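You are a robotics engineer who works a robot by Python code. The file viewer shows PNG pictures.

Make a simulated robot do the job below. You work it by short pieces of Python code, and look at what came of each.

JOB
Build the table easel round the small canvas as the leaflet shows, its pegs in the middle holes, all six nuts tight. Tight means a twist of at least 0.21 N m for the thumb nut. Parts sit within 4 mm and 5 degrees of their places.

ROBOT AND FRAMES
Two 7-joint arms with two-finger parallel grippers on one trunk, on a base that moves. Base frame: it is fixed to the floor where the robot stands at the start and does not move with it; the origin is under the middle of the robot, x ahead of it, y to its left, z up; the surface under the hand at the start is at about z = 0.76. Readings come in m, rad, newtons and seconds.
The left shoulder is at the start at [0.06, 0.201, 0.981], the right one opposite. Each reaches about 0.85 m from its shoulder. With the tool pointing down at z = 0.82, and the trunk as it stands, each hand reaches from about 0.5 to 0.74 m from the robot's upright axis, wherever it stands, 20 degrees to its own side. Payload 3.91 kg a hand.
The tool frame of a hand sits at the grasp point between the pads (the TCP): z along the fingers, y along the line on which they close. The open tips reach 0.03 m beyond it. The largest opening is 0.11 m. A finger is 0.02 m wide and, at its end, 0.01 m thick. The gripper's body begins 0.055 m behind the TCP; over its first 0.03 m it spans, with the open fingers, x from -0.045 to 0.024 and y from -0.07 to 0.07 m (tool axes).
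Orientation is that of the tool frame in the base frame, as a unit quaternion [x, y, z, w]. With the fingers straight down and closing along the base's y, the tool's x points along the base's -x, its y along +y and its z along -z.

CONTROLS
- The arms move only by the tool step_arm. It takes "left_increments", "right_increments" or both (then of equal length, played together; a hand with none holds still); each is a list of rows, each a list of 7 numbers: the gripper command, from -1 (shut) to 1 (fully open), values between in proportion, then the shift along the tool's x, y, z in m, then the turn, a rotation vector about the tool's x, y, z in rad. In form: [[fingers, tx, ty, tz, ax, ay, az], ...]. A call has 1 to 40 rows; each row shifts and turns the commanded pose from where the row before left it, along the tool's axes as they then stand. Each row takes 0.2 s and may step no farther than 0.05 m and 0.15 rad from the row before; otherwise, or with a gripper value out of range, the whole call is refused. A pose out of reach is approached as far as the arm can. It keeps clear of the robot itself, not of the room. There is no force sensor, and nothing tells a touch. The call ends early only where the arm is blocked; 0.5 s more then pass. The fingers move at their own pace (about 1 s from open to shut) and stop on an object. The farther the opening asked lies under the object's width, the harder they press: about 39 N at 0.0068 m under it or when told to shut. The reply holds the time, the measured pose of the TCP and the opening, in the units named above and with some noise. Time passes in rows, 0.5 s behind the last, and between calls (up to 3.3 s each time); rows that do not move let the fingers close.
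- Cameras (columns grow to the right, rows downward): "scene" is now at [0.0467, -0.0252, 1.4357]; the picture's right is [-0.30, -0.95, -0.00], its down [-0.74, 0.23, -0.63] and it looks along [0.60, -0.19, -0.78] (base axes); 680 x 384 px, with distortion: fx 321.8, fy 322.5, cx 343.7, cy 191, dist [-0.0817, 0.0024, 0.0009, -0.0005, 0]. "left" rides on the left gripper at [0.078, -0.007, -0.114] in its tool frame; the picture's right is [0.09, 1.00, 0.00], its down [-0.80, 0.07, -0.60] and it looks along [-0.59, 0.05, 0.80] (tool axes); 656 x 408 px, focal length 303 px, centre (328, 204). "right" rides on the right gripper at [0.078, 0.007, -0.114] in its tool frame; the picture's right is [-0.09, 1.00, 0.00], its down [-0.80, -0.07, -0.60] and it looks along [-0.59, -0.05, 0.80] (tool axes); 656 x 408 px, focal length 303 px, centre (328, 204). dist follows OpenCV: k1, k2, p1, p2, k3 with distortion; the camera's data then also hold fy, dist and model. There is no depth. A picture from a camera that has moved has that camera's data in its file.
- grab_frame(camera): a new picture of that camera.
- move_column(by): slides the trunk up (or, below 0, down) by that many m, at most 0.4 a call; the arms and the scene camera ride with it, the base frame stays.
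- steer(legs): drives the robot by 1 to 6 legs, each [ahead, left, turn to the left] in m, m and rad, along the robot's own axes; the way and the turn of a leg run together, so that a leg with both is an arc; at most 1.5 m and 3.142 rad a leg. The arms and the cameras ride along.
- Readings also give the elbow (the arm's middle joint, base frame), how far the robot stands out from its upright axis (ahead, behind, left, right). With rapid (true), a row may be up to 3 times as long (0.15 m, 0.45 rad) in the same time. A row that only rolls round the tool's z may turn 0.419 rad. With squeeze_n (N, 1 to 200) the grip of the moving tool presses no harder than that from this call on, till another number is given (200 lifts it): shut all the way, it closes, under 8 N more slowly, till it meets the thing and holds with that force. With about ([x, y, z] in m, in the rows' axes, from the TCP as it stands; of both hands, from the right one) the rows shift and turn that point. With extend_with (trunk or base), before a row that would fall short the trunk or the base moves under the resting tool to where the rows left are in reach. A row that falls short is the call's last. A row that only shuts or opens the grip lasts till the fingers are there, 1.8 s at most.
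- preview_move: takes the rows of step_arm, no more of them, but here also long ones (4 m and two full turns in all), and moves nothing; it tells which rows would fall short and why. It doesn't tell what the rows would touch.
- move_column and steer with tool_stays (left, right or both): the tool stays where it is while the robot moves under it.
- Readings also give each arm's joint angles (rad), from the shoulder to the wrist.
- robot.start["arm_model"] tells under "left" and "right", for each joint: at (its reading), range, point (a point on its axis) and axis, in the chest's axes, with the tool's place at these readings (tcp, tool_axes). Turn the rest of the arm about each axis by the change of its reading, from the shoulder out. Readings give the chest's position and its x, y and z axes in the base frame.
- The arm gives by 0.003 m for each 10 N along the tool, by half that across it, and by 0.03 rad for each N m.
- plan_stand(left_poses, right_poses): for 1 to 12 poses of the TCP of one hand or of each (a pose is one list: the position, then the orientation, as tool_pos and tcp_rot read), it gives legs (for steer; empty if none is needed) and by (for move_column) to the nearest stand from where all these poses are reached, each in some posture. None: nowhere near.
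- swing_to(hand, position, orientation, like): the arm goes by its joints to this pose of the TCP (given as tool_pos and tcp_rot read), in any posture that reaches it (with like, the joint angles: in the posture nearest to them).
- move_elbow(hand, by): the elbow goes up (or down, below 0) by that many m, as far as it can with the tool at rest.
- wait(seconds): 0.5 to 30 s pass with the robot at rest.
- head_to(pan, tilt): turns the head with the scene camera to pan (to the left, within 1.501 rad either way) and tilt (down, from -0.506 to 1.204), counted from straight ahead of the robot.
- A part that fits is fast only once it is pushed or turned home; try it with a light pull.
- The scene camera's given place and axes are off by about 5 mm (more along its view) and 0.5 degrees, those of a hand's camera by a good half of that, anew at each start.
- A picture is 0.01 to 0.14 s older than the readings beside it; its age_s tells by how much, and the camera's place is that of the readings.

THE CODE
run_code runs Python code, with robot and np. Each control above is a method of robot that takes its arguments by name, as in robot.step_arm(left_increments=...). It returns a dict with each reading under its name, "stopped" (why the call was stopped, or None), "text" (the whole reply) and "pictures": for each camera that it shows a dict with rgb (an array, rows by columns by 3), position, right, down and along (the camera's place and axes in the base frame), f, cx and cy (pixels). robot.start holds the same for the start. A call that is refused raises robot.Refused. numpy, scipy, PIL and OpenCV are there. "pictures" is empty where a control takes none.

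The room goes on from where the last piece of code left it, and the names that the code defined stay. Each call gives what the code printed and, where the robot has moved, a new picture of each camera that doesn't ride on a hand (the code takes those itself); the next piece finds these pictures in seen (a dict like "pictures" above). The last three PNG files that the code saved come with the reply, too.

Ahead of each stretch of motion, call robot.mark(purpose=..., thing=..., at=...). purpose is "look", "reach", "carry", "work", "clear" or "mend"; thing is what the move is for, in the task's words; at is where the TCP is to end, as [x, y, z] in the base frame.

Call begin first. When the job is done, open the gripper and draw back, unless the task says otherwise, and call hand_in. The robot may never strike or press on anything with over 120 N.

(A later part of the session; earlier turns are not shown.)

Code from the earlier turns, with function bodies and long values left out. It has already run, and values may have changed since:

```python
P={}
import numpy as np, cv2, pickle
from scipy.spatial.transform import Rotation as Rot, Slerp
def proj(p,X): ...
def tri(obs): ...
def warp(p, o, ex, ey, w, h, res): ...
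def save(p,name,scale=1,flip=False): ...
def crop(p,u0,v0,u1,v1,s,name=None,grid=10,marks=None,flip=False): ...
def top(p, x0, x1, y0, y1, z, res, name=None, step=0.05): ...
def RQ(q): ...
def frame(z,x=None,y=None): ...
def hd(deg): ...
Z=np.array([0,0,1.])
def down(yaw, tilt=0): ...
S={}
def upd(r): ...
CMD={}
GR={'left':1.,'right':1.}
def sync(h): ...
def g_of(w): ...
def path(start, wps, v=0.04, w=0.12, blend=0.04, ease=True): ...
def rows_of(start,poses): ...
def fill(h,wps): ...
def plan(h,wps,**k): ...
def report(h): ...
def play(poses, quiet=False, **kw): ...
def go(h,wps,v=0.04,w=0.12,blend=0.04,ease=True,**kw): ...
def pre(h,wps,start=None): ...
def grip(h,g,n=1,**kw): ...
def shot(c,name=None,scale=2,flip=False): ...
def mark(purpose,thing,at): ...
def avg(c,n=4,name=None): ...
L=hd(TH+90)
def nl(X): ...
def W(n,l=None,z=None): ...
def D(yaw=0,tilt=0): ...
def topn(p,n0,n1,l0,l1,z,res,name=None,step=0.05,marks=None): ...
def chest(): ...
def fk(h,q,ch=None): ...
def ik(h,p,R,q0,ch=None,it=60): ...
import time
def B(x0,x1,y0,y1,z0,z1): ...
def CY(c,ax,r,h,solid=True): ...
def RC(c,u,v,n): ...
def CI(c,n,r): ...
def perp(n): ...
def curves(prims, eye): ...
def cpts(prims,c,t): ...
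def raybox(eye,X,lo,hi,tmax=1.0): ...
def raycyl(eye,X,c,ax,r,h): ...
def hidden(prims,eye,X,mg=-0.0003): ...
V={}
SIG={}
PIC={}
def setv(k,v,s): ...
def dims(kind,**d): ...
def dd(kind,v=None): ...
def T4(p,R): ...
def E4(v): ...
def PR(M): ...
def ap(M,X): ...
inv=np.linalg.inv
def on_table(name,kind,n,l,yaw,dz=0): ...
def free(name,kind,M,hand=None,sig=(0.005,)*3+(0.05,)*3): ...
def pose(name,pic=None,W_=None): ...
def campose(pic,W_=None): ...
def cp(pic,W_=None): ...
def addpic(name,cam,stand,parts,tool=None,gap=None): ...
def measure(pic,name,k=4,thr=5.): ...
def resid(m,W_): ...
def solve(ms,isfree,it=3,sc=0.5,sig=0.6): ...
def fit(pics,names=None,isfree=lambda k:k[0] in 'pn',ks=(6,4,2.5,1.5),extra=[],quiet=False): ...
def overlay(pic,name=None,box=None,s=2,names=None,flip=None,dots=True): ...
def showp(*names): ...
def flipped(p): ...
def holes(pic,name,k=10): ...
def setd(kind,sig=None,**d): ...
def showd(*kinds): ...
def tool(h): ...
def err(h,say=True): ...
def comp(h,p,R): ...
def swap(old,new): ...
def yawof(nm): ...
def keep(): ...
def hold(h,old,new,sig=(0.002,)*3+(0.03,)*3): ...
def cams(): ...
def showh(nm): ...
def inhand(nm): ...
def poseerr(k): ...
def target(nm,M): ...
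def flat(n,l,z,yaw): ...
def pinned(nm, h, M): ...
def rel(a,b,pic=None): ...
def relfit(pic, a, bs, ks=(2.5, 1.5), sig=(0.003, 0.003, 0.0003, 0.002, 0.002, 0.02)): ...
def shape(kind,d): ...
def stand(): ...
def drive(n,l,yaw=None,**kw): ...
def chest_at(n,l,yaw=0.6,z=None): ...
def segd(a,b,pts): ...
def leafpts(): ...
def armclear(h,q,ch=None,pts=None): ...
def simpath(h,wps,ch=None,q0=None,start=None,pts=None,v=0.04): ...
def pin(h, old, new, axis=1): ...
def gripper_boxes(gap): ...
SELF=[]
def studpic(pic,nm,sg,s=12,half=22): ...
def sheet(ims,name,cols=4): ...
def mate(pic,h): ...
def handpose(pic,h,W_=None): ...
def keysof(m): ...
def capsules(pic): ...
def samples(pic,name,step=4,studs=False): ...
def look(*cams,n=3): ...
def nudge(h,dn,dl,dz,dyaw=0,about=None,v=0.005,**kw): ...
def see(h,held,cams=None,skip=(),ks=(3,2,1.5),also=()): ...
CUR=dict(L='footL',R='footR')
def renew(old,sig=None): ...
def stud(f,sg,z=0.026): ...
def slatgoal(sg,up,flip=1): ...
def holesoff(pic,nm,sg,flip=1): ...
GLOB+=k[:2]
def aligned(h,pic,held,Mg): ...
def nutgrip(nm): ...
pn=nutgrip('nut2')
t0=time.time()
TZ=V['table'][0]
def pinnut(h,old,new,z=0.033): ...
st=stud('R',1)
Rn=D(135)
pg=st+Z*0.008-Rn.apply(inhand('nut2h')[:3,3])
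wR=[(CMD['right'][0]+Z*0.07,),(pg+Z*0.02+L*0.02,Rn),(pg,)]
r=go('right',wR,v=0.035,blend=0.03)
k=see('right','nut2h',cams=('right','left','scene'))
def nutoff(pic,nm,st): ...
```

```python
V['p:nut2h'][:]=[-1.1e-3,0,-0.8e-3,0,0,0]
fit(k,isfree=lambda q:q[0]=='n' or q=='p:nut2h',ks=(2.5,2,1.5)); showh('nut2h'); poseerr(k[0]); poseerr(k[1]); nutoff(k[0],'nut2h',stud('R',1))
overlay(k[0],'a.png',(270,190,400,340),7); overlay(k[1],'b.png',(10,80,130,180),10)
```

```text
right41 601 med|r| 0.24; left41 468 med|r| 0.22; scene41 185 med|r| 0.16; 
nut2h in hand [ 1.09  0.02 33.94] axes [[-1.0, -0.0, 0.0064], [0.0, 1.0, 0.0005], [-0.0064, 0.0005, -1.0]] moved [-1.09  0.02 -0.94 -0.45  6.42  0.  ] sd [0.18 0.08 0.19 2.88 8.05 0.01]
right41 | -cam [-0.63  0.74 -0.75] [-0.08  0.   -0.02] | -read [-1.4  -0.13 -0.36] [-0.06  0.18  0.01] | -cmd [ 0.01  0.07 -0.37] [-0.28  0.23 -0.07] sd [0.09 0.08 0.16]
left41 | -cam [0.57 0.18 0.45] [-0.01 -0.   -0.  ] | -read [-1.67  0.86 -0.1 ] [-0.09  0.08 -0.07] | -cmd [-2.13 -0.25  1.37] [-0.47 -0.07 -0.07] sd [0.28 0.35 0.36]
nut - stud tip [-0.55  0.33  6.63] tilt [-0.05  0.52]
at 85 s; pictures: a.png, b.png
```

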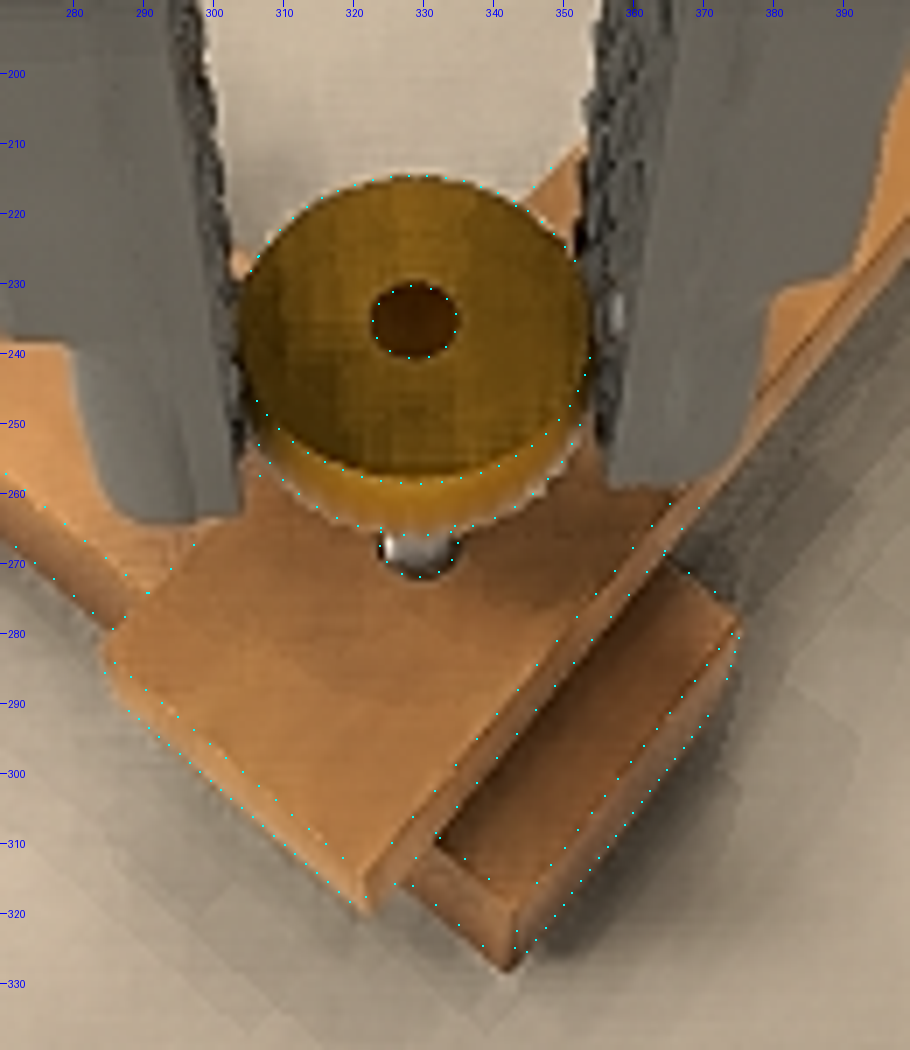

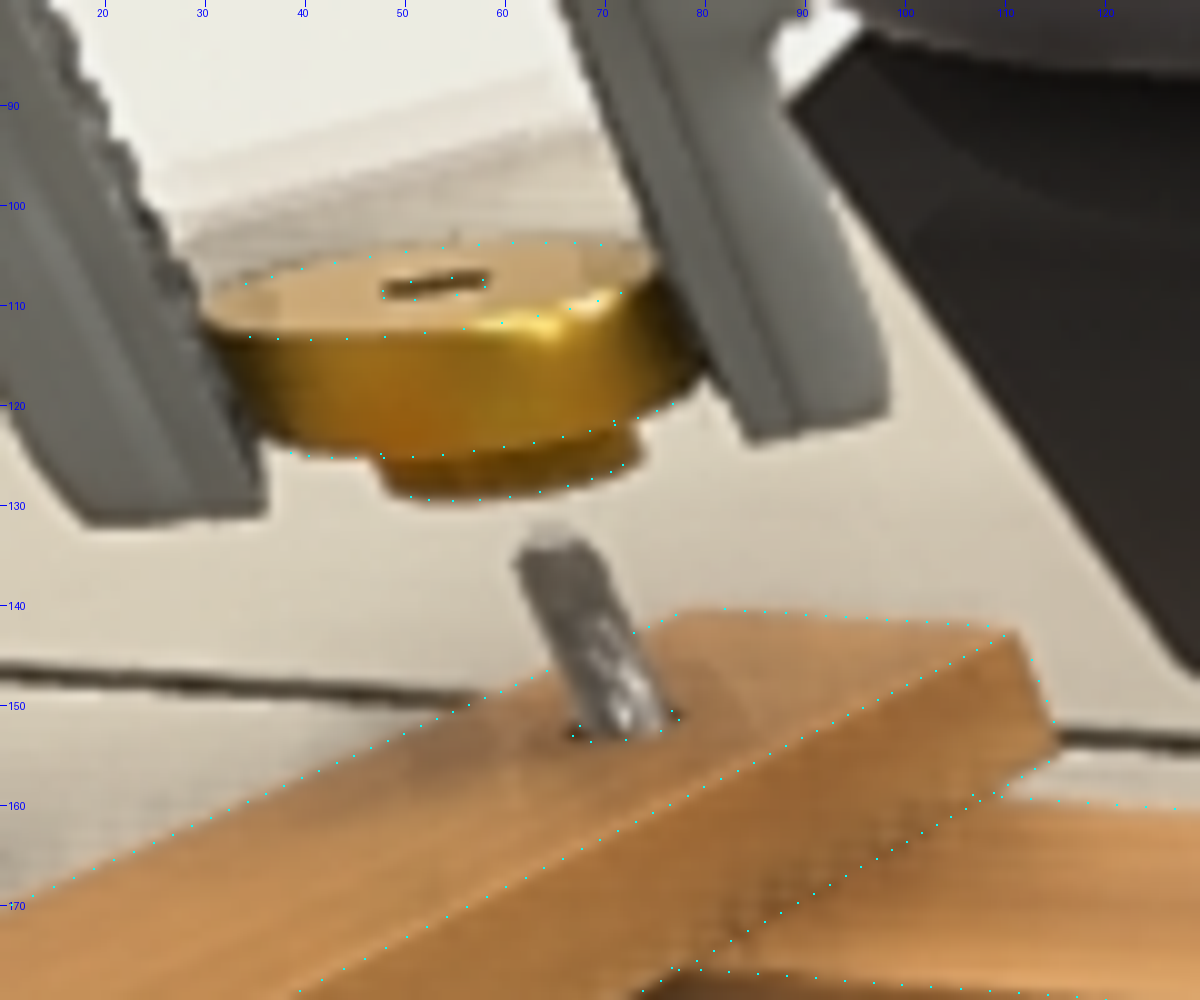

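```python
GLOB+=k[:2]
nudge('right',0.5,-0.3,-10.0,v=0.0025)
k=see('right','nut2h',cams=('right','left')); showh('nut2h'); nutoff(k[0],'nut2h',stud('R',1))
overlay(k[1],'b.png',(10,80,130,180),10)
```

```text
right42 566 med|r| 0.23; left42 467 med|r| 0.24; 
right42 | -cam [-1.68  1.34  1.08] [-0.09  0.04 -0.01] | -read [ 0.27 -0.3  -0.42] [-0.08  0.17 -0.11] | -cmd [-0.44  0.22  0.88] [-0.33  0.1  -0.04] sd [0.08 0.07 0.15]
nut2h in hand [ 1.18  0.02 33.91] axes [[-1.0, -0.0, 0.0067], [0.0, 1.0, 0.0004], [-0.0067, 0.0004, -1.0]] moved [-1.18  0.02 -0.91 -0.39  6.66  0.  ] sd [0.18 0.08 0.19 2.88 8.43 0.01]
nut - stud tip [-0.36  0.09 -2.09] tilt [-0.18  0.58]
at 86 s; pictures: scene, b.png
```

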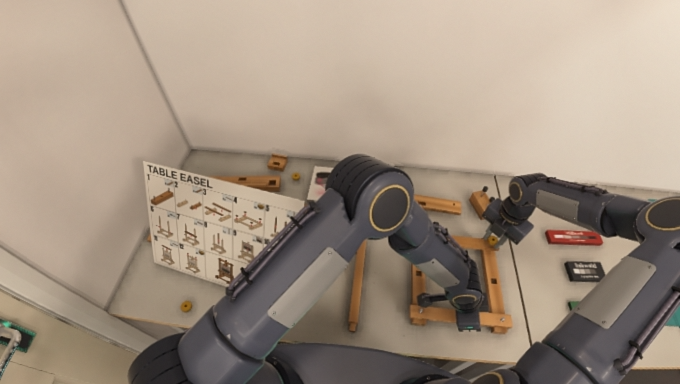

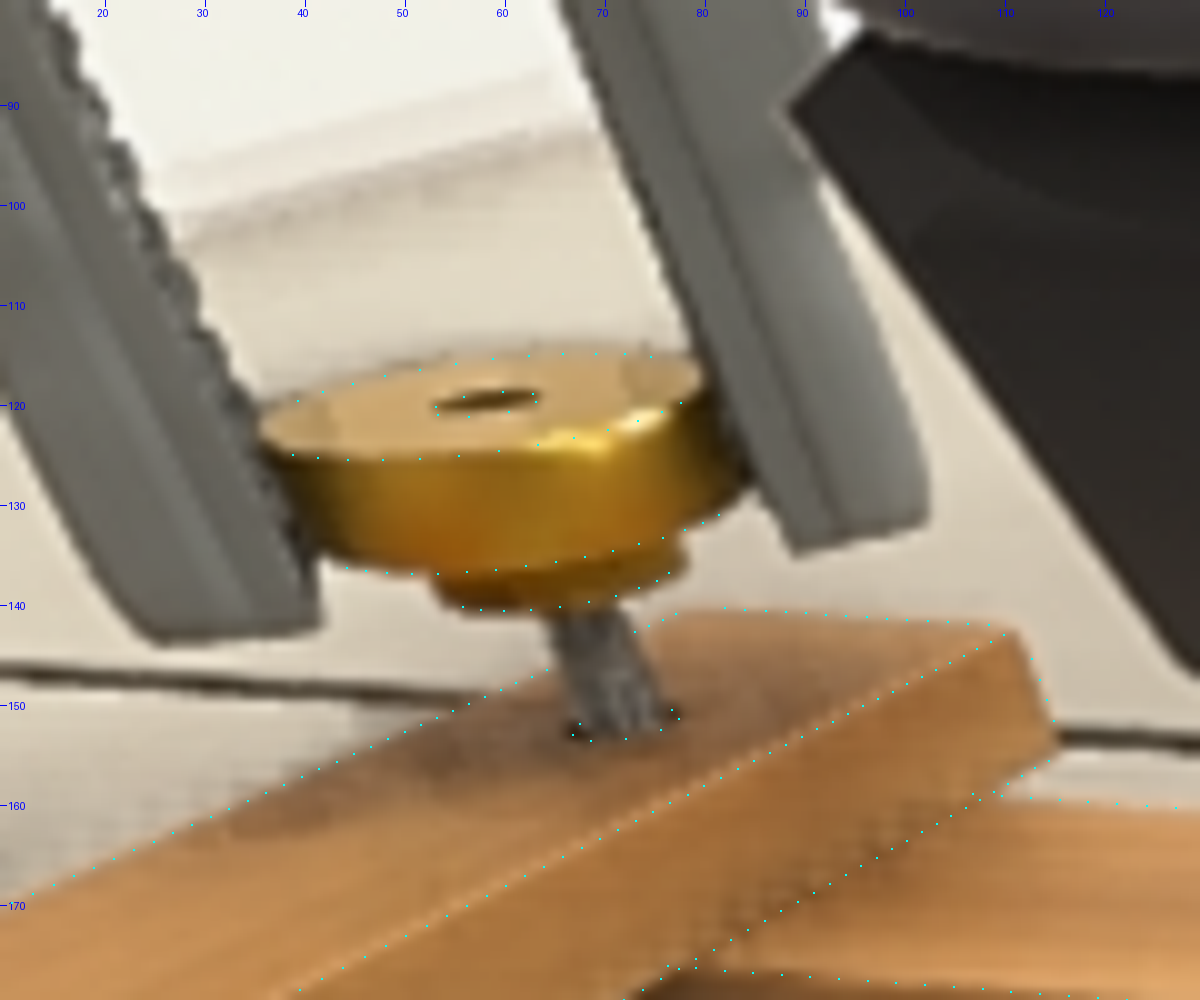

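```python
mark('work','nut',CMD['right'][0]-Z*0.012)
nudge('right',0.2,0,-2.2,v=0.0025)
k=see('right',None,cams=('right','left')); nutoff(k[0],'nut2h',stud('R',1))
```

```text
right43 543 med|r| 0.22; left43 466 med|r| 0.25; 
right43 | -cam [-1.91  1.26  0.01] [-0.1   0.07 -0.01] | -read [-1.22  1.04 -0.24] [-0.07  0.19  0.04] | -cmd [0.02 0.46 0.25] [-0.29  0.24 -0.05] sd [0.07 0.07 0.1 ]
nut - stud tip [ 0.22  0.36 -4.92] tilt [-0.05  0.55]
at 86 s; pictures: scene
```

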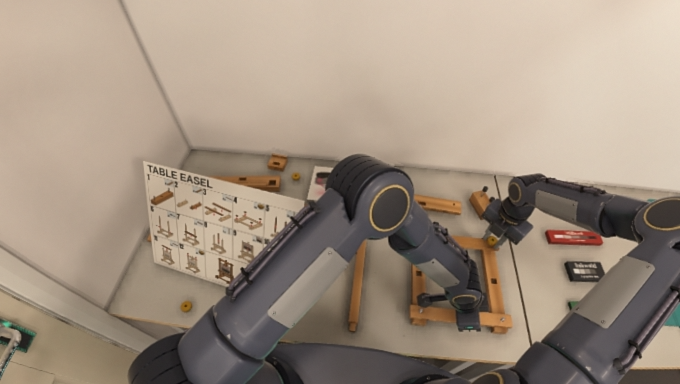

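```python
nudge('right',0,0,-4,v=0.0025)
k=see('right','nut2h',cams=('right','left')); showh('nut2h'); nutoff(k[0],'nut2h',stud('R',1))
overlay(k[1],'b.png',(10,80,130,180),10)
```

```text
right44 541 med|r| 0.21; left44 451 med|r| 0.26; 
right44 | -cam [-1.74 -0.44 -0.05] [-0.1   0.   -0.05] | -read [-2.09  2.08 -0.36] [-0.07  0.06  0.05] | -cmd [-0.5   0.35  0.43] [-0.3   0.11 -0.04] sd [0.08 0.07 0.15]
nut2h in hand [ 1.3   0.02 33.79] axes [[-1.0, -0.0, 0.0087], [0.0, 1.0, 0.0005], [-0.0087, 0.0005, -1.0]] moved [-1.3   0.02 -0.79 -0.52  8.68  0.  ] sd [0.17 0.08 0.18 2.88 8.41 0.01]
nut - stud tip [-0.14  0.15 -8.61] tilt [-0.26  0.63]
at 87 s; pictures: scene, b.png
```

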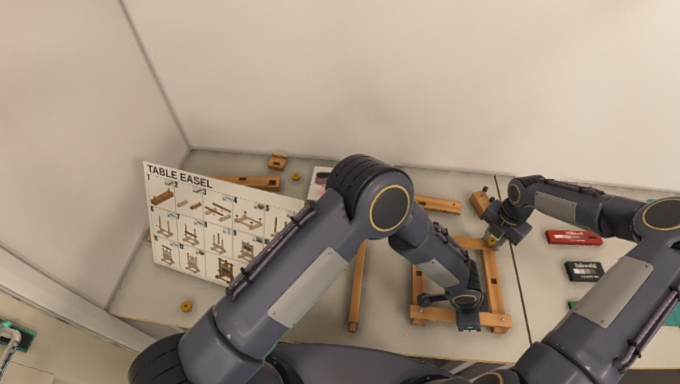

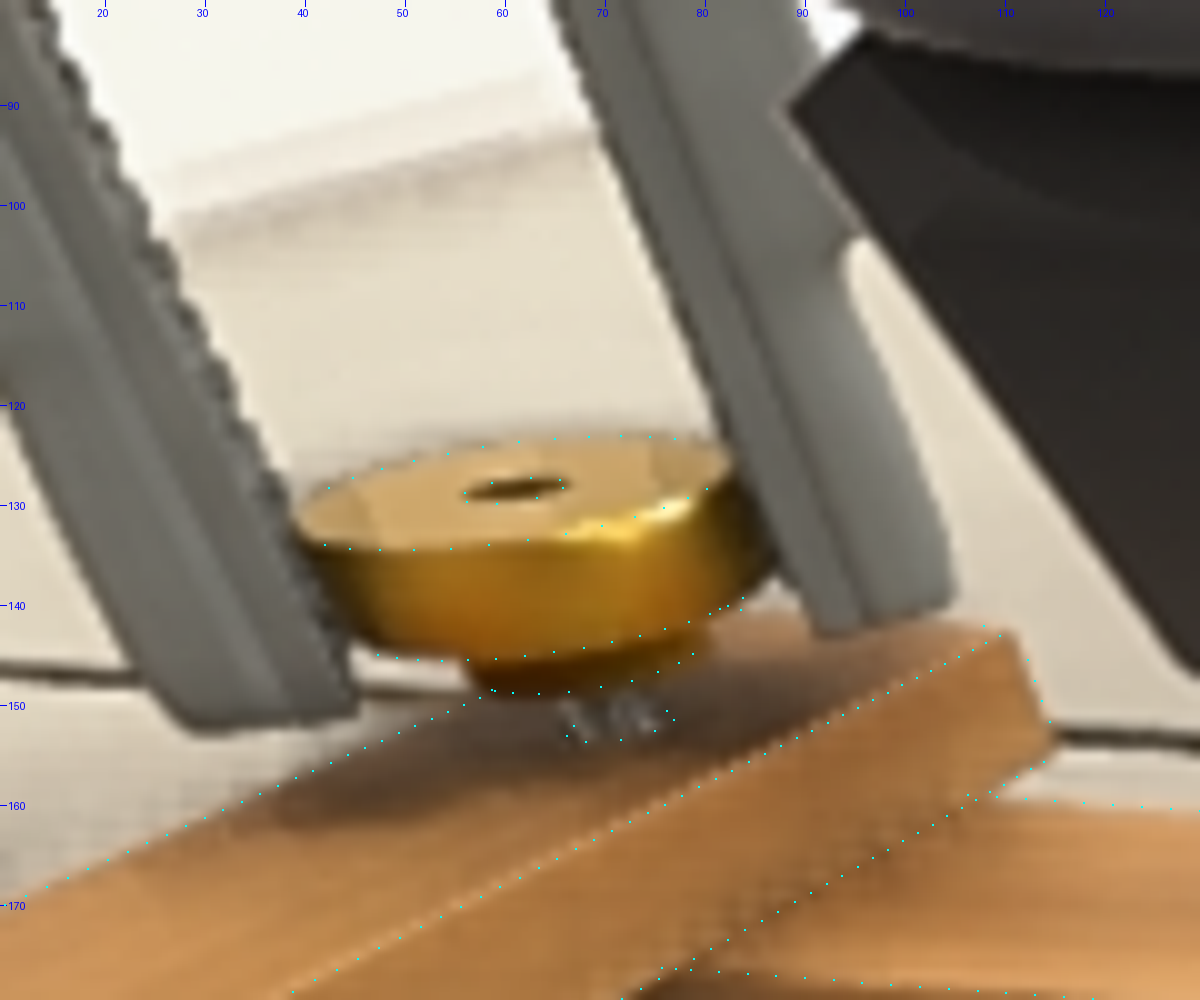

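```python
nudge('right',0,0,-4,v=0.0025)
k=see('right','nut2h',cams=('right','left')); showh('nut2h'); nutoff(k[0],'nut2h',stud('R',1))
overlay(k[1],'b.png',(10,80,130,180),10)
```

```text
right45 523 med|r| 0.19; left45 443 med|r| 0.26; 
right45 | -cam [-2.02  0.43  1.03] [-0.02 -0.04 -0.01] | -read [-0.3   0.04  0.46] [-0.09  0.08  0.08] | -cmd [-0.1   0.45  2.75] [-0.2   0.1  -0.01] sd [0.08 0.08 0.14]
nut2h in hand [ 1.5   0.03 33.33] axes [[-1.0, -0.0, 0.0089], [0.0, 1.0, 0.0006], [-0.0089, 0.0006, -1.0]] moved [-1.5   0.03 -0.33 -0.64  8.86  0.  ] sd [0.17 0.08 0.18 2.89 8.09 0.01]
nut - stud tip [ 0.4   0.16 -9.84] tilt [-0.28  0.54]
at 88 s; pictures: scene, b.png
```

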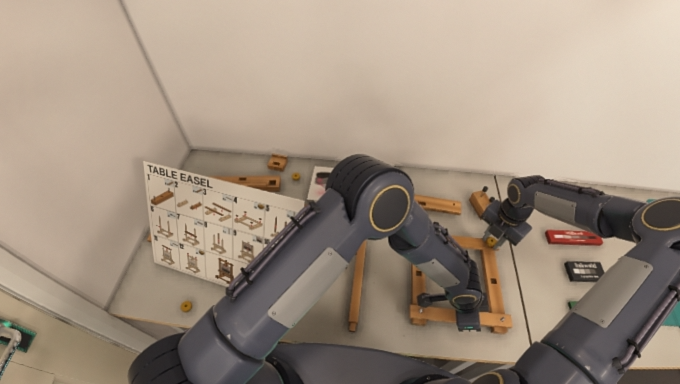

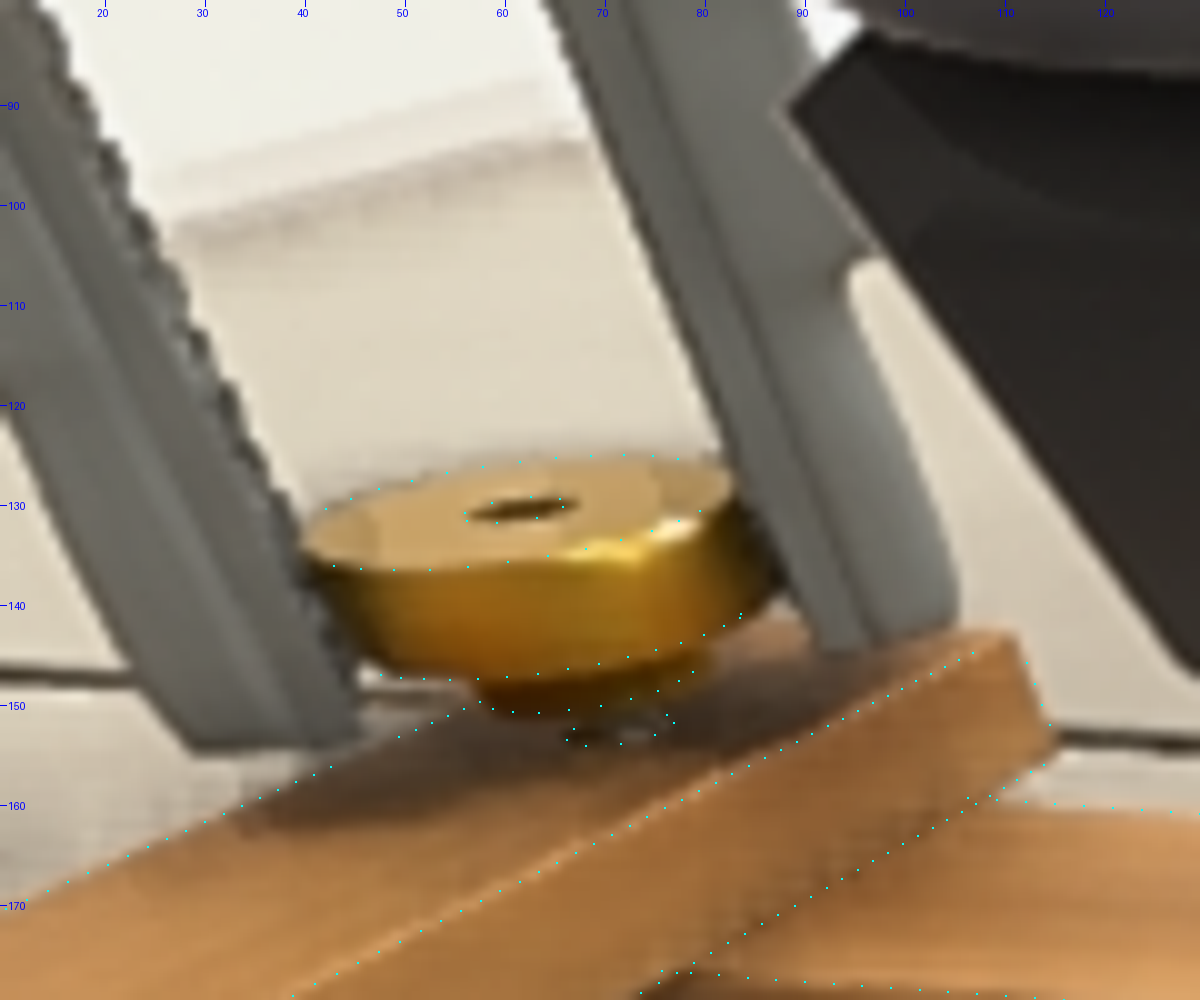

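```python
def roll(h,ang,dz=0,about=(0,0,0),g=None,step=0.41,**kw):
    n=int(np.ceil(abs(ang)/step)); g=GR[h] if g is None else g
    rows=[[float(g),0,0,float(dz/n),0,0,float(ang/n)]]*n
    a=np.array(about,float); args={h+'_increments':rows}
    if np.linalg.norm(a)>0: args['about']=a.tolist()
    if dz!=0 and step>0.15: args['rapid']=True
    r=upd(robot.step_arm(**args,**kw))
    p,R=CMD[h]; R2=R*Rot.from_rotvec(Z*ang); CMD[h]=(p+R.apply(a)+R.apply(Z)*dz-R2.apply(a),R2); GR[h]=g
    if r['stopped']: print('STOPPED',r['text'])
    return r
def lag(h):
    e,a=err(h,False); a2=(S[h][1]*CMD[h][1].inv()).as_rotvec()
    print(h,'lag deg cam %.2f read %.2f'%(np.degrees(a[2]),np.degrees(a2[2])),'q7',S[h+'_q'][6],'pos err',(nl(e)*1000).round(1),'gap',S[h+'_gap'],'t',S['r']['time_s']); return np.degrees(a[2])
r=roll('right',2.4,about=(0.0013,0,0)); lag('right')
k=see('right','nut2h',cams=('right','left')); showh('nut2h'); nutoff(k[0],'nut2h',stud('R',1))
overlay(k[1],'b.png',(10,80,130,180),10); overlay(k[0],'a.png')
```

```text
right lag deg cam 0.04 read 0.11 q7 0.056 pos err [ 0.4 -1.2  1.8] gap 0.0262 t 89.4
right46 543 med|r| 0.24; left46 421 med|r| 0.24; 
right46 | -cam [-0.99  0.94  0.14] [ 0.02 -0.07 -0.07] | -read [-0.25 -1.05 -0.99] [-0.08 -0.18 -0.13] | -cmd [-0.62 -0.3   1.9 ] [ 0.02 -0.05 -0.02] sd [0.13 0.09 0.23]
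nut2h in hand [ 1.67  0.04 33.07] axes [[-1.0, 0.0, -0.0012], [-0.0, 1.0, 0.0007], [0.0012, 0.0007, -1.0]] moved [-1.67  0.04 -0.07 -0.68 -1.23  0.  ] sd [0.2  0.08 0.28 2.91 8.55 0.01]
nut - stud tip [ -0.52  -0.24 -10.43] tilt [-0.12  0.03]
at 89 s; pictures: scene, b.png, a.png
```

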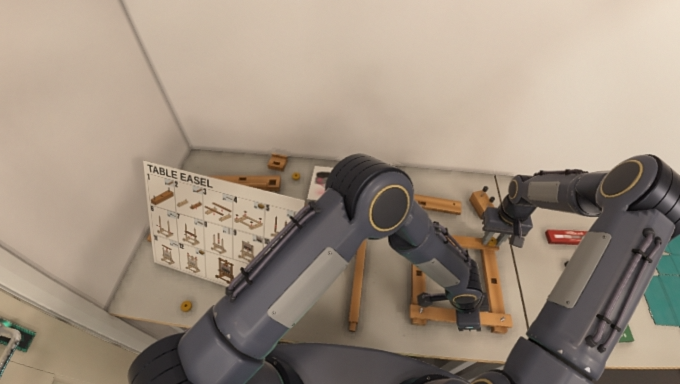

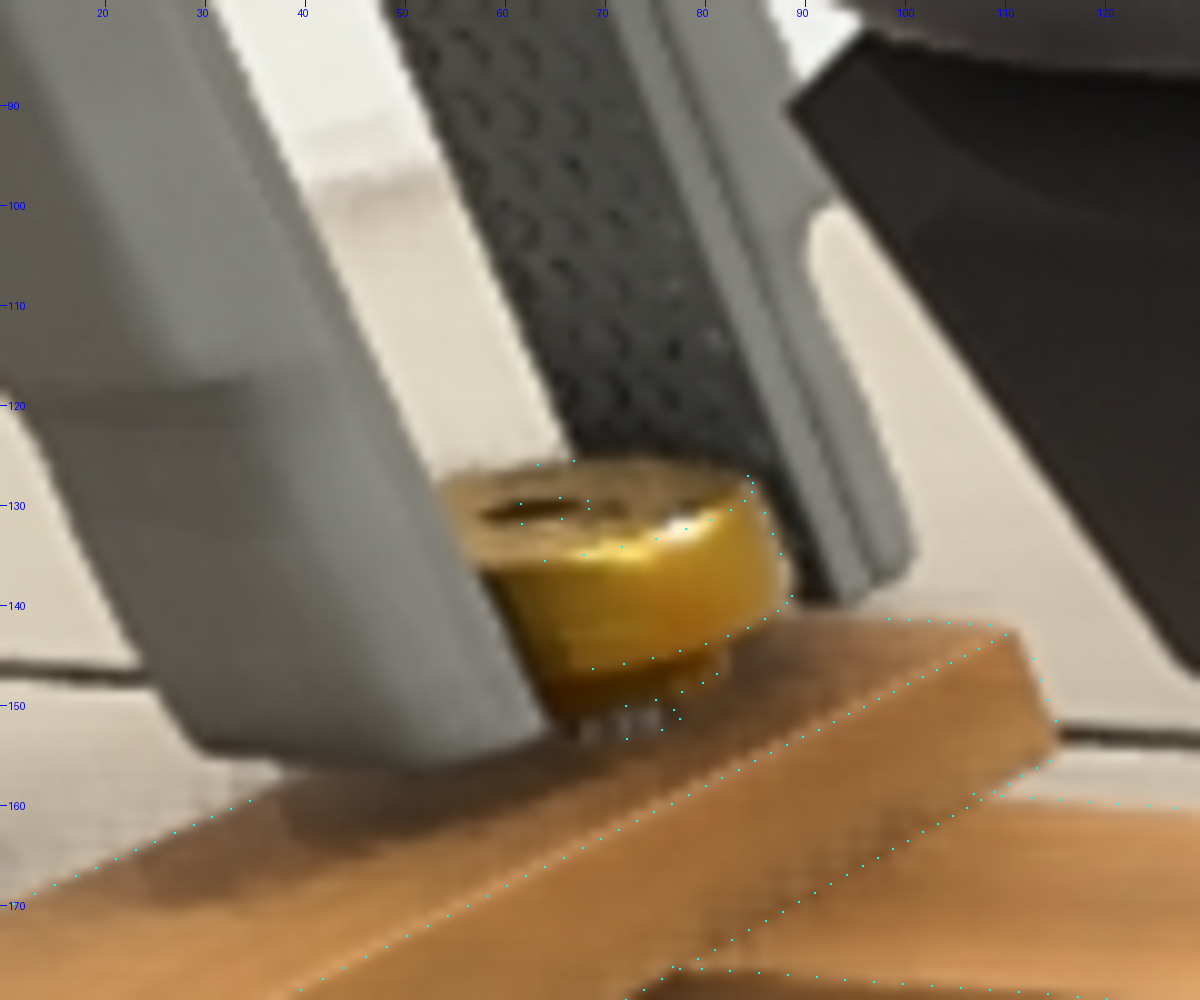

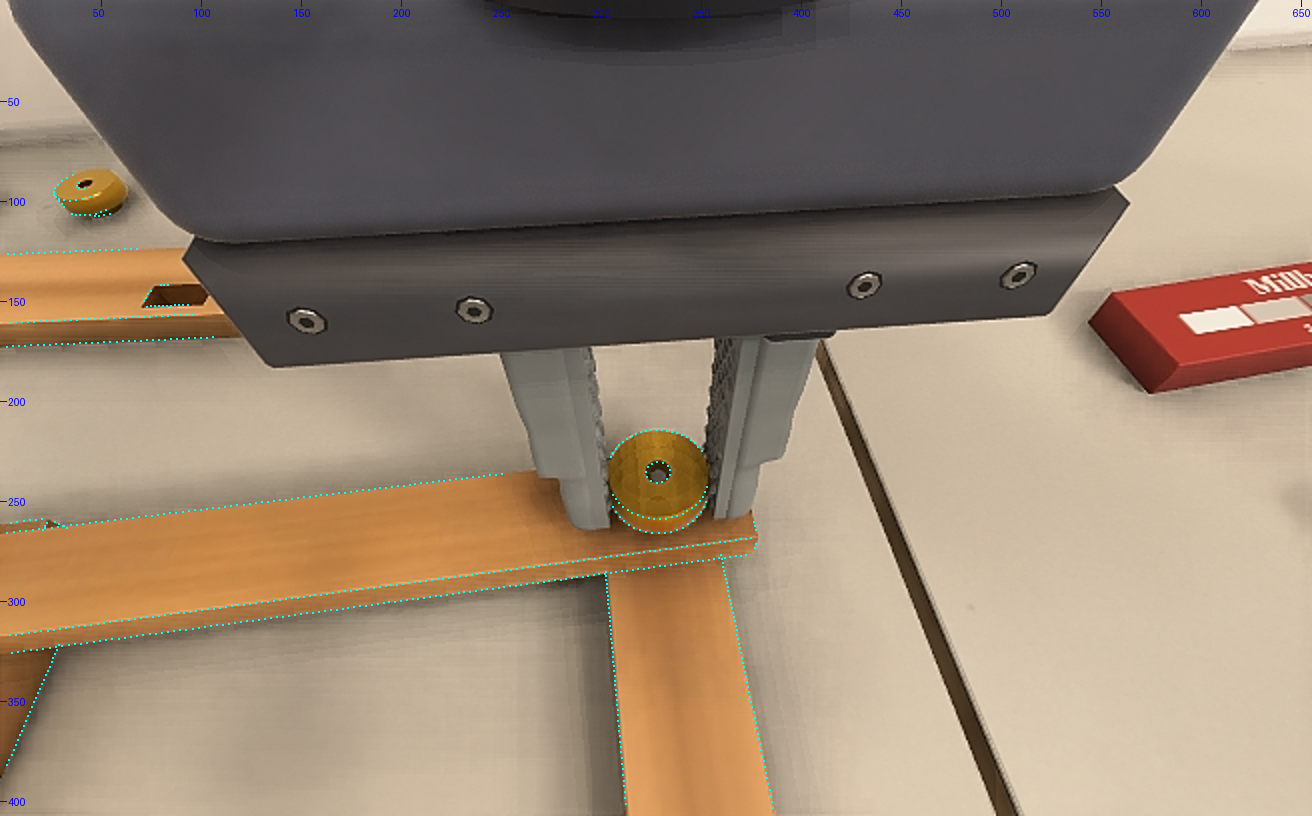

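```python
r=roll('right',2.85,about=(0.0013,0,0)); lag('right'); print([x for x in r['text'].split('\n') if 'allow' in x],S['right_q'])
k=see('right','nut2h',cams=('right','left')); showh('nut2h'); nutoff(k[0],'nut2h',stud('R',1))
overlay(k[1],'b.png',(10,80,130,180),10)
```

```text
right lag deg cam 0.03 read 0.08 q7 2.325 pos err [1.6 0.3 1.8] gap 0.0262 t 91.2
["right joints allow a turn about the tool's z of: [1.047, -6.283]"] [ 0.019  1.061 -0.618  1.426  0.335  0.648  2.325]
right47 556 med|r| 0.34; left47 395 med|r| 0.25; 
right47 | -cam [-2.26 -0.49 -0.81] [-0.07 -0.    0.08] | -read [-2.67 -0.66 -1.5 ] [-0.08 -0.03  0.03] | -cmd [-0.71 -0.17  0.99] [-0.04 -0.14  0.11] sd [0.12 0.1  0.23]
nut2h in hand [ 1.93  0.04 32.48] axes [[-1.0, -0.0, 0.0016], [0.0, 1.0, 0.0005], [-0.0016, 0.0005, -1.0]] moved [-1.93  0.04  0.52 -0.46  1.61  0.  ] sd [0.22 0.08 0.3  2.92 9.39 0.01]
nut - stud tip [  0.44  -0.09 -10.75] tilt [-0.22 -0.01]
at 91 s; pictures: scene, b.png
```

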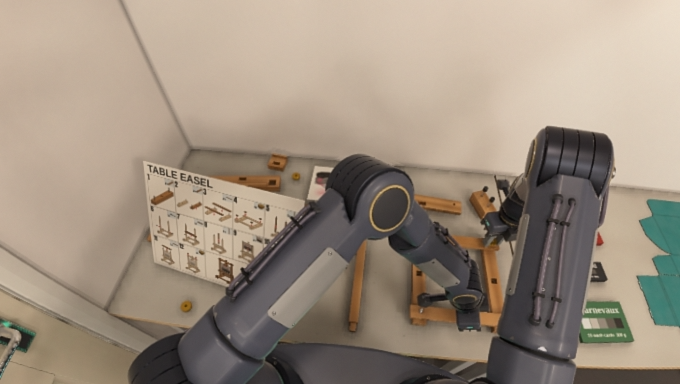

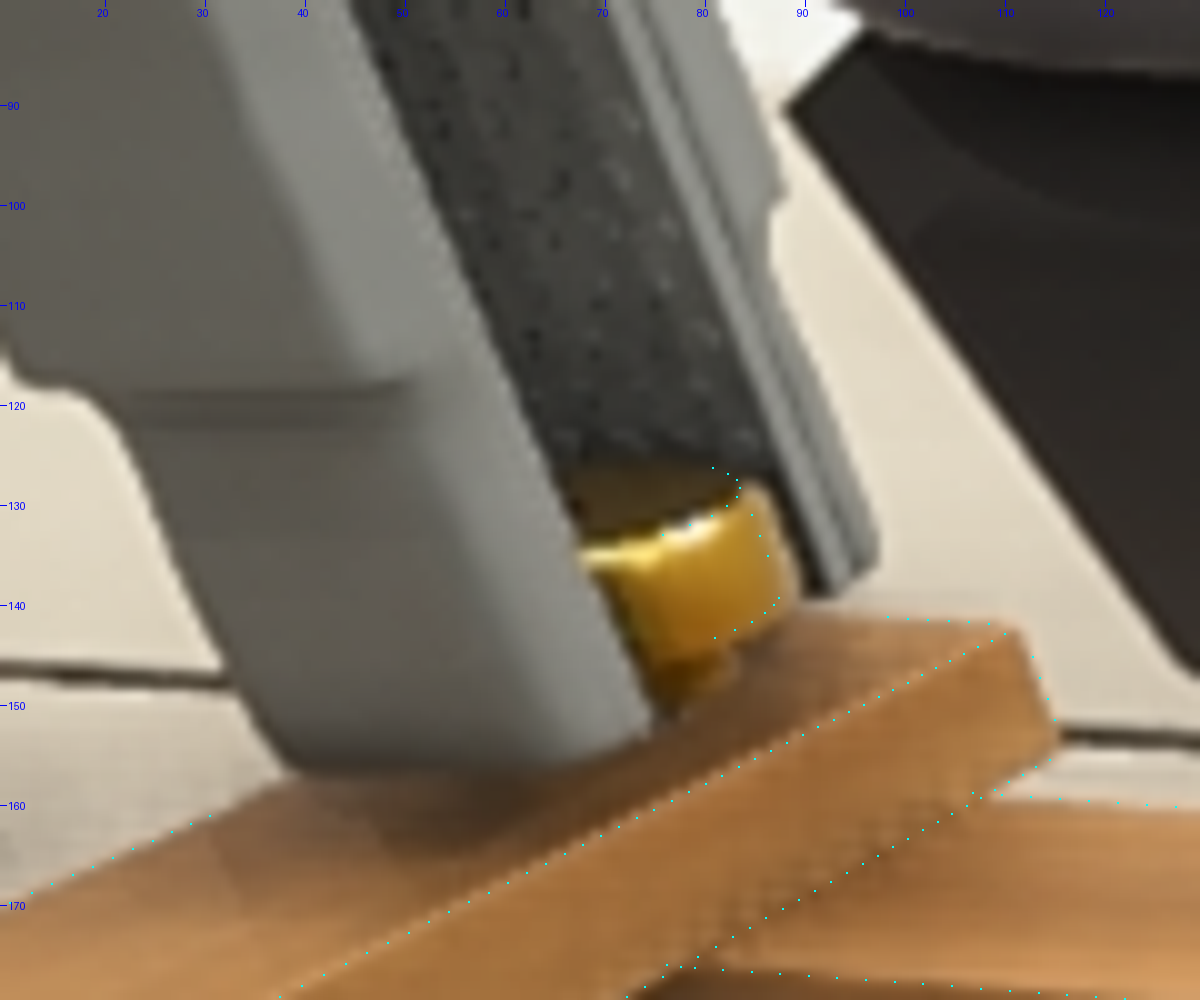

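```python
def hl(pic,box=(70,124,86,140)):
    a=P[pic]['rgb'][::-1,::-1].astype(float)[box[1]:box[3],box[0]:box[2],2]; w=np.maximum(a-0.75*a.max(),0); U,Vv=np.meshgrid(np.arange(box[0],box[2]),np.arange(box[1],box[3])); return (U*w).sum()/w.sum(),(Vv*w).sum()/w.sum()
for kk in('left44','left45','left46','left47'): print(kk,hl(kk))
st=stud('R',1)
grip('right',g_of(0.04),quiet=True)
free('nutFR','nut',T4(st-Z*0.0099,np.eye(3)),sig=[0.0005,0.0005,0.003,0.002,0.002,1e-5]); swap('nut2h','nutFR')
p,R=CMD['right']
go('right',[(st+Z*(0.0335-0.0099)+W(0.0004,0,0),R)],ease=False,quiet=True)
r=roll('right',-5.25); lag('right'); print(S['right_q'])
k=see('right','nutFR',cams=('right','left')); nutoff(k[0],'nutFR',stud('R',1)); print('in hand',ap(inv(handpose(k[0],'right')),pose('nutFR')[:3,3])*1000,hl(k[1]))
overlay(k[1],'b.png',(10,80,130,180),10)
```

```text
left44 (np.float64(76.34969325153374), np.float64(130.39877300613497))
left45 (np.float64(76.19645356976201), np.float64(126.51983201119926))
left46 (np.float64(77.52272727272727), np.float64(132.43636363636364))
left47 (np.float64(78.50446428571429), np.float64(132.65178571428572))
right lag deg cam 0.08 read 0.17 q7 -2.065 pos err [ 1.9 -1.6  1.3] gap 0.0401 t 95.5
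[ 0.682  1.021  0.48   1.421 -1.023  0.88  -2.065]
right48 518 med|r| 0.21; left48 478 med|r| 0.23; 
right48 | -cam [-1.4  1.2  0.9] [-0.16  0.11 -0.01] | -read [-2.36  0.67  1.86] [-0.08  0.1  -0.09] | -cmd [ 0.48 -0.39  2.19] [-0.1  -0.01  0.08] sd [0.08 0.07 0.16]
nut - stud tip [ -0.29  -0.04 -10.61] tilt [-0.02  0.01]
in hand [-1.1245  0.5477 36.3949] (np.float64(79.57189811010682), np.float64(125.43483976992604))
at 95 s; pictures: scene, b.png
```

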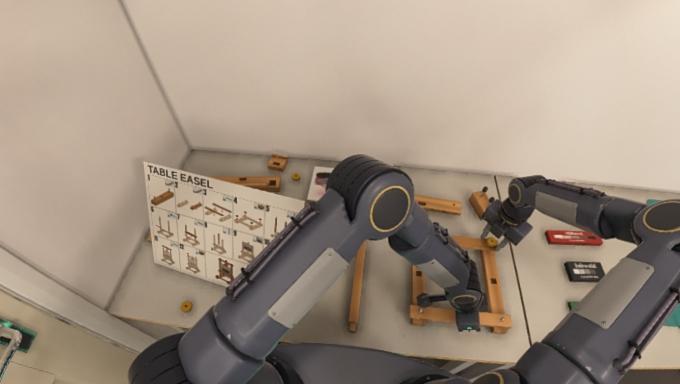

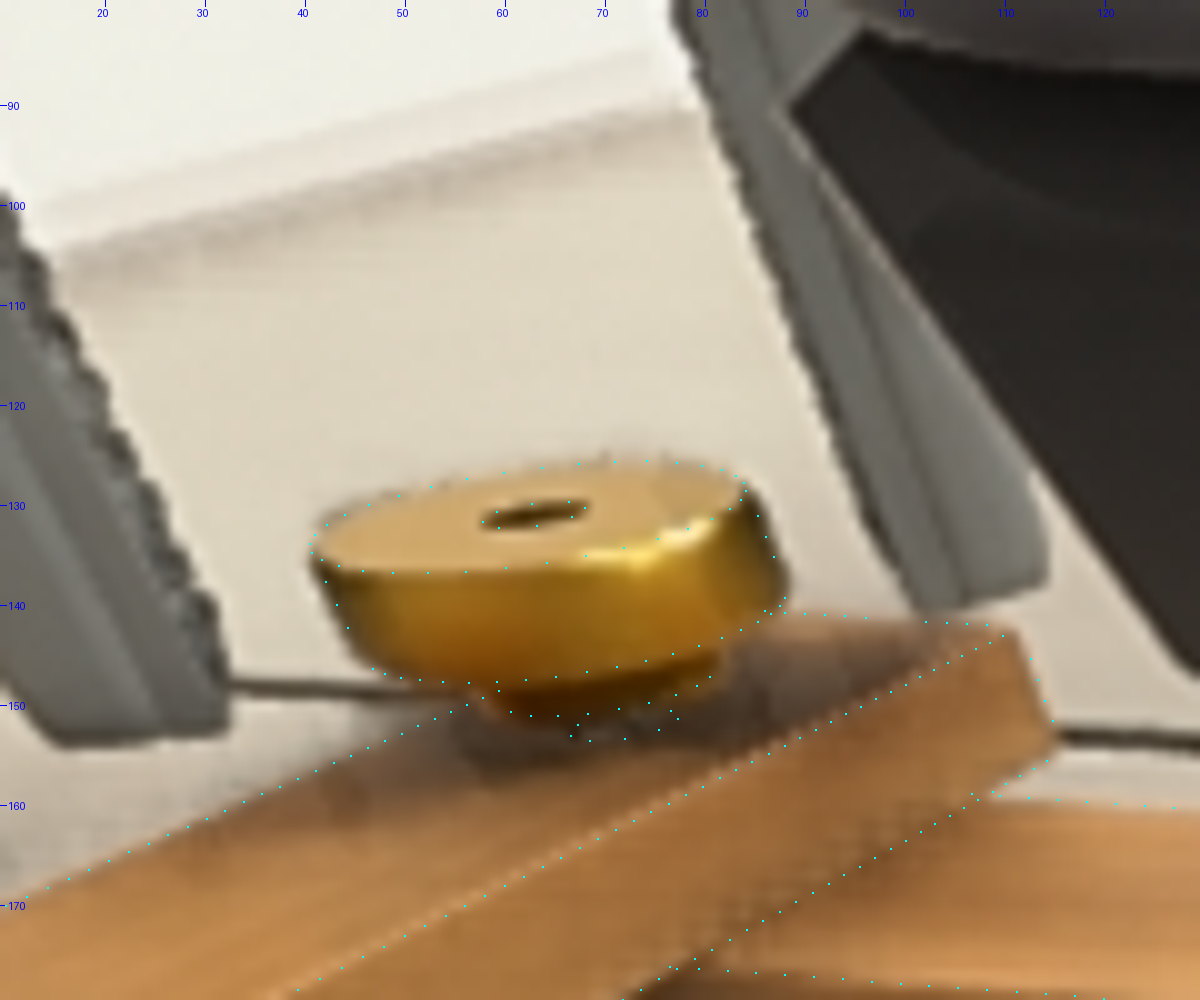

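```python
play({'right':plan('right',[(CMD['right'][0]+W(-0.0005,0.0004,-0.002),None,g_of(0.034))],ease=False)},quiet=True)
grip('right',g_of(0.015),quiet=True)
nudge('right',0,0,-1.2)
r=roll('right',5.7); lag('right'); print(S['right_q'])
grip('right',g_of(0.04),quiet=True)
r=roll('right',-5.7); lag('right'); print(S['right_q'])
k=see('right','nutFR',cams=('right','left')); nutoff(k[0],'nutFR',stud('R',1)); print('in hand',ap(inv(handpose(k[0],'right')),pose('nutFR')[:3,3])*1000)
overlay(k[1],'b.png',(10,80,130,180),10)
```

```text
right lag deg cam -0.19 read -0.16 q7 2.688 pos err [ 0.4 -1.8  0.1] gap 0.0269 t 100.8
[-0.035  1.1   -0.714  1.424  0.475  0.674  2.688]
right lag deg cam 0.14 read 0.33 q7 -2.068 pos err [2.6 0.6 0.9] gap 0.0399 t 104.9
[ 0.672  1.021  0.463  1.422 -1.011  0.871 -2.068]
right49 405 med|r| 0.35; left49 452 med|r| 0.26; 
right49 | -cam [-1.21  0.21 -1.69] [0.1  0.04 0.18] | -read [ 0.78  0.83 -1.31] [ 0.2   0.12 -0.01] | -cmd [ 1.41  0.78 -0.78] [0.09 0.14 0.32] sd [0.1  0.1  0.23]
nut - stud tip [ -0.52   0.05 -11.31] tilt [-0.01  0.01]
in hand [-0.4145  2.077  30.9296]
at 105 s; pictures: scene, b.png
```

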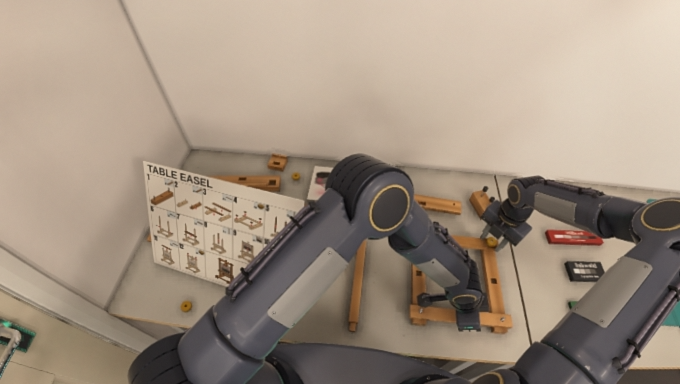

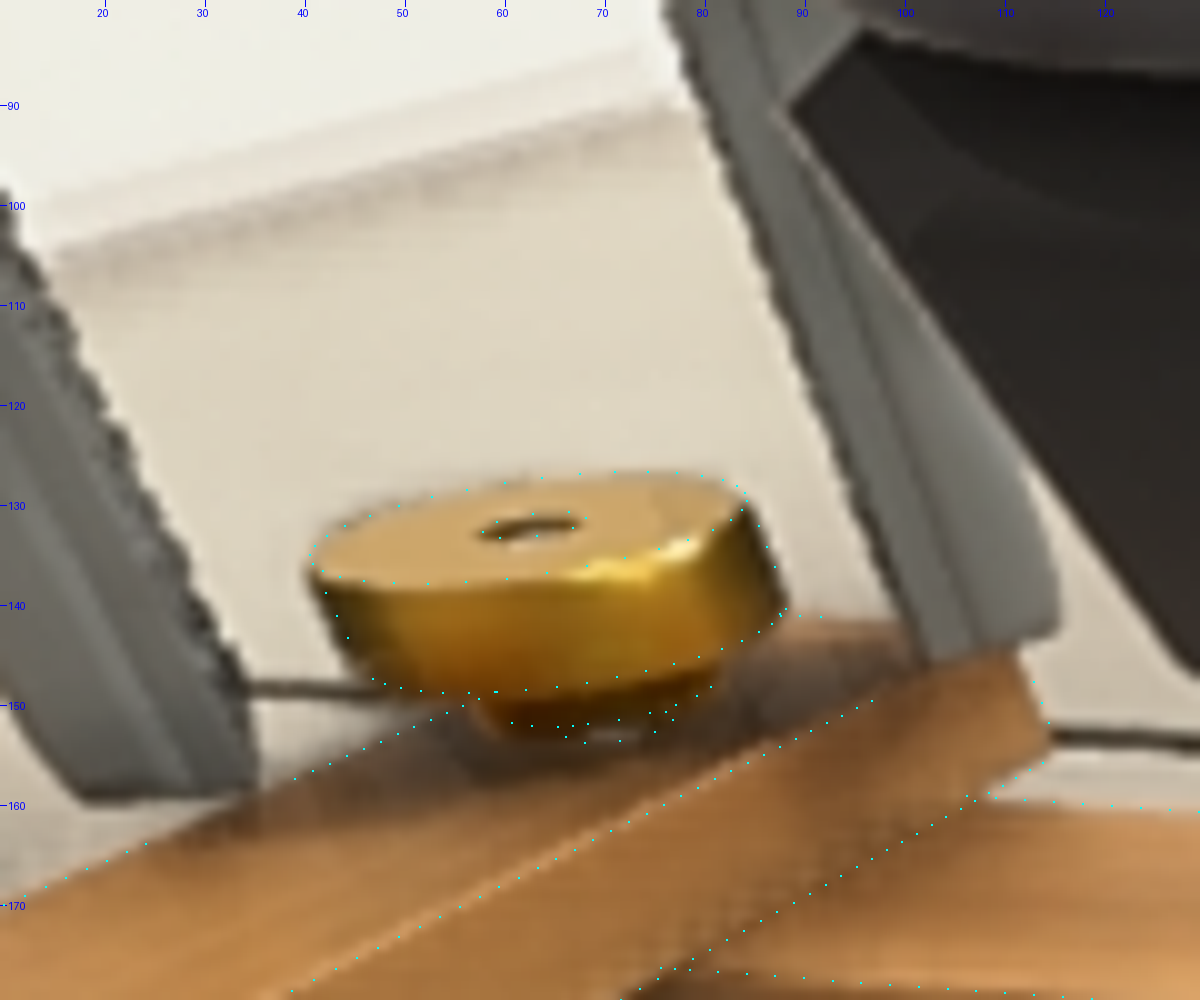

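```python
def stroke(h,ang=5.7,sq=15,parts=2,back=True):
    grip(h,-1,quiet=True,squeeze_n=sq); o=[]
    for i in range(parts):
        roll(h,ang/parts); o.append(lag(h))
    return o
def unwind(h,ang=5.7):
    grip(h,g_of(0.04),quiet=True); roll(h,-ang)
nudge('right',-0.5,0,0.0) if False else None
for i in range(2):
    o=stroke('right'); unwind('right')
    k=look('left'); print(k)
    fit([k],isfree=lambda q:q[0]=='n',ks=(2.5,1.5),quiet=True)
k=see('right','nutFR',cams=('right','left')); nutoff(k[0],'nutFR',stud('R',1)); print('in hand',ap(inv(handpose(k[0],'right')),pose('nutFR')[:3,3])*1000)
overlay(k[1],'b.png',(10,80,130,180),10); overlay(k[0],'a.png',(200,170,460,340),5)
```

```text
right lag deg cam -0.19 read -0.11 q7 0.464 pos err [ 2.1 -1.  -0.6] gap 0.0268 t 108.1
right lag deg cam -0.32 read -0.16 q7 2.704 pos err [ 0.7  0.9 -0.5] gap 0.0267 t 110.0
left50
right lag deg cam -0.02 read -0.01 q7 0.475 pos err [ 0.1 -0.3 -0. ] gap 0.0254 t 118.6
right lag deg cam -0.27 read -0.16 q7 2.704 pos err [ 0.8  0.1 -0. ] gap 0.0254 t 120.5
left51
right52 481 med|r| 0.23; left52 424 med|r| 0.23; 
right52 | -cam [-0.93  1.13  1.27] [-0.21  0.08 -0.21] | -read [-0.87  0.82  0.98] [-0.12  0.17 -0.22] | -cmd [-0.81  0.87  2.01] [-0.19  0.42  0.11] sd [0.08 0.07 0.17]
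nut - stud tip [ -0.43  -0.21 -10.69] tilt [-0. -0.]
in hand [ 1.4805  0.4628 33.1003]
at 125 s; pictures: scene, b.png, a.png
```

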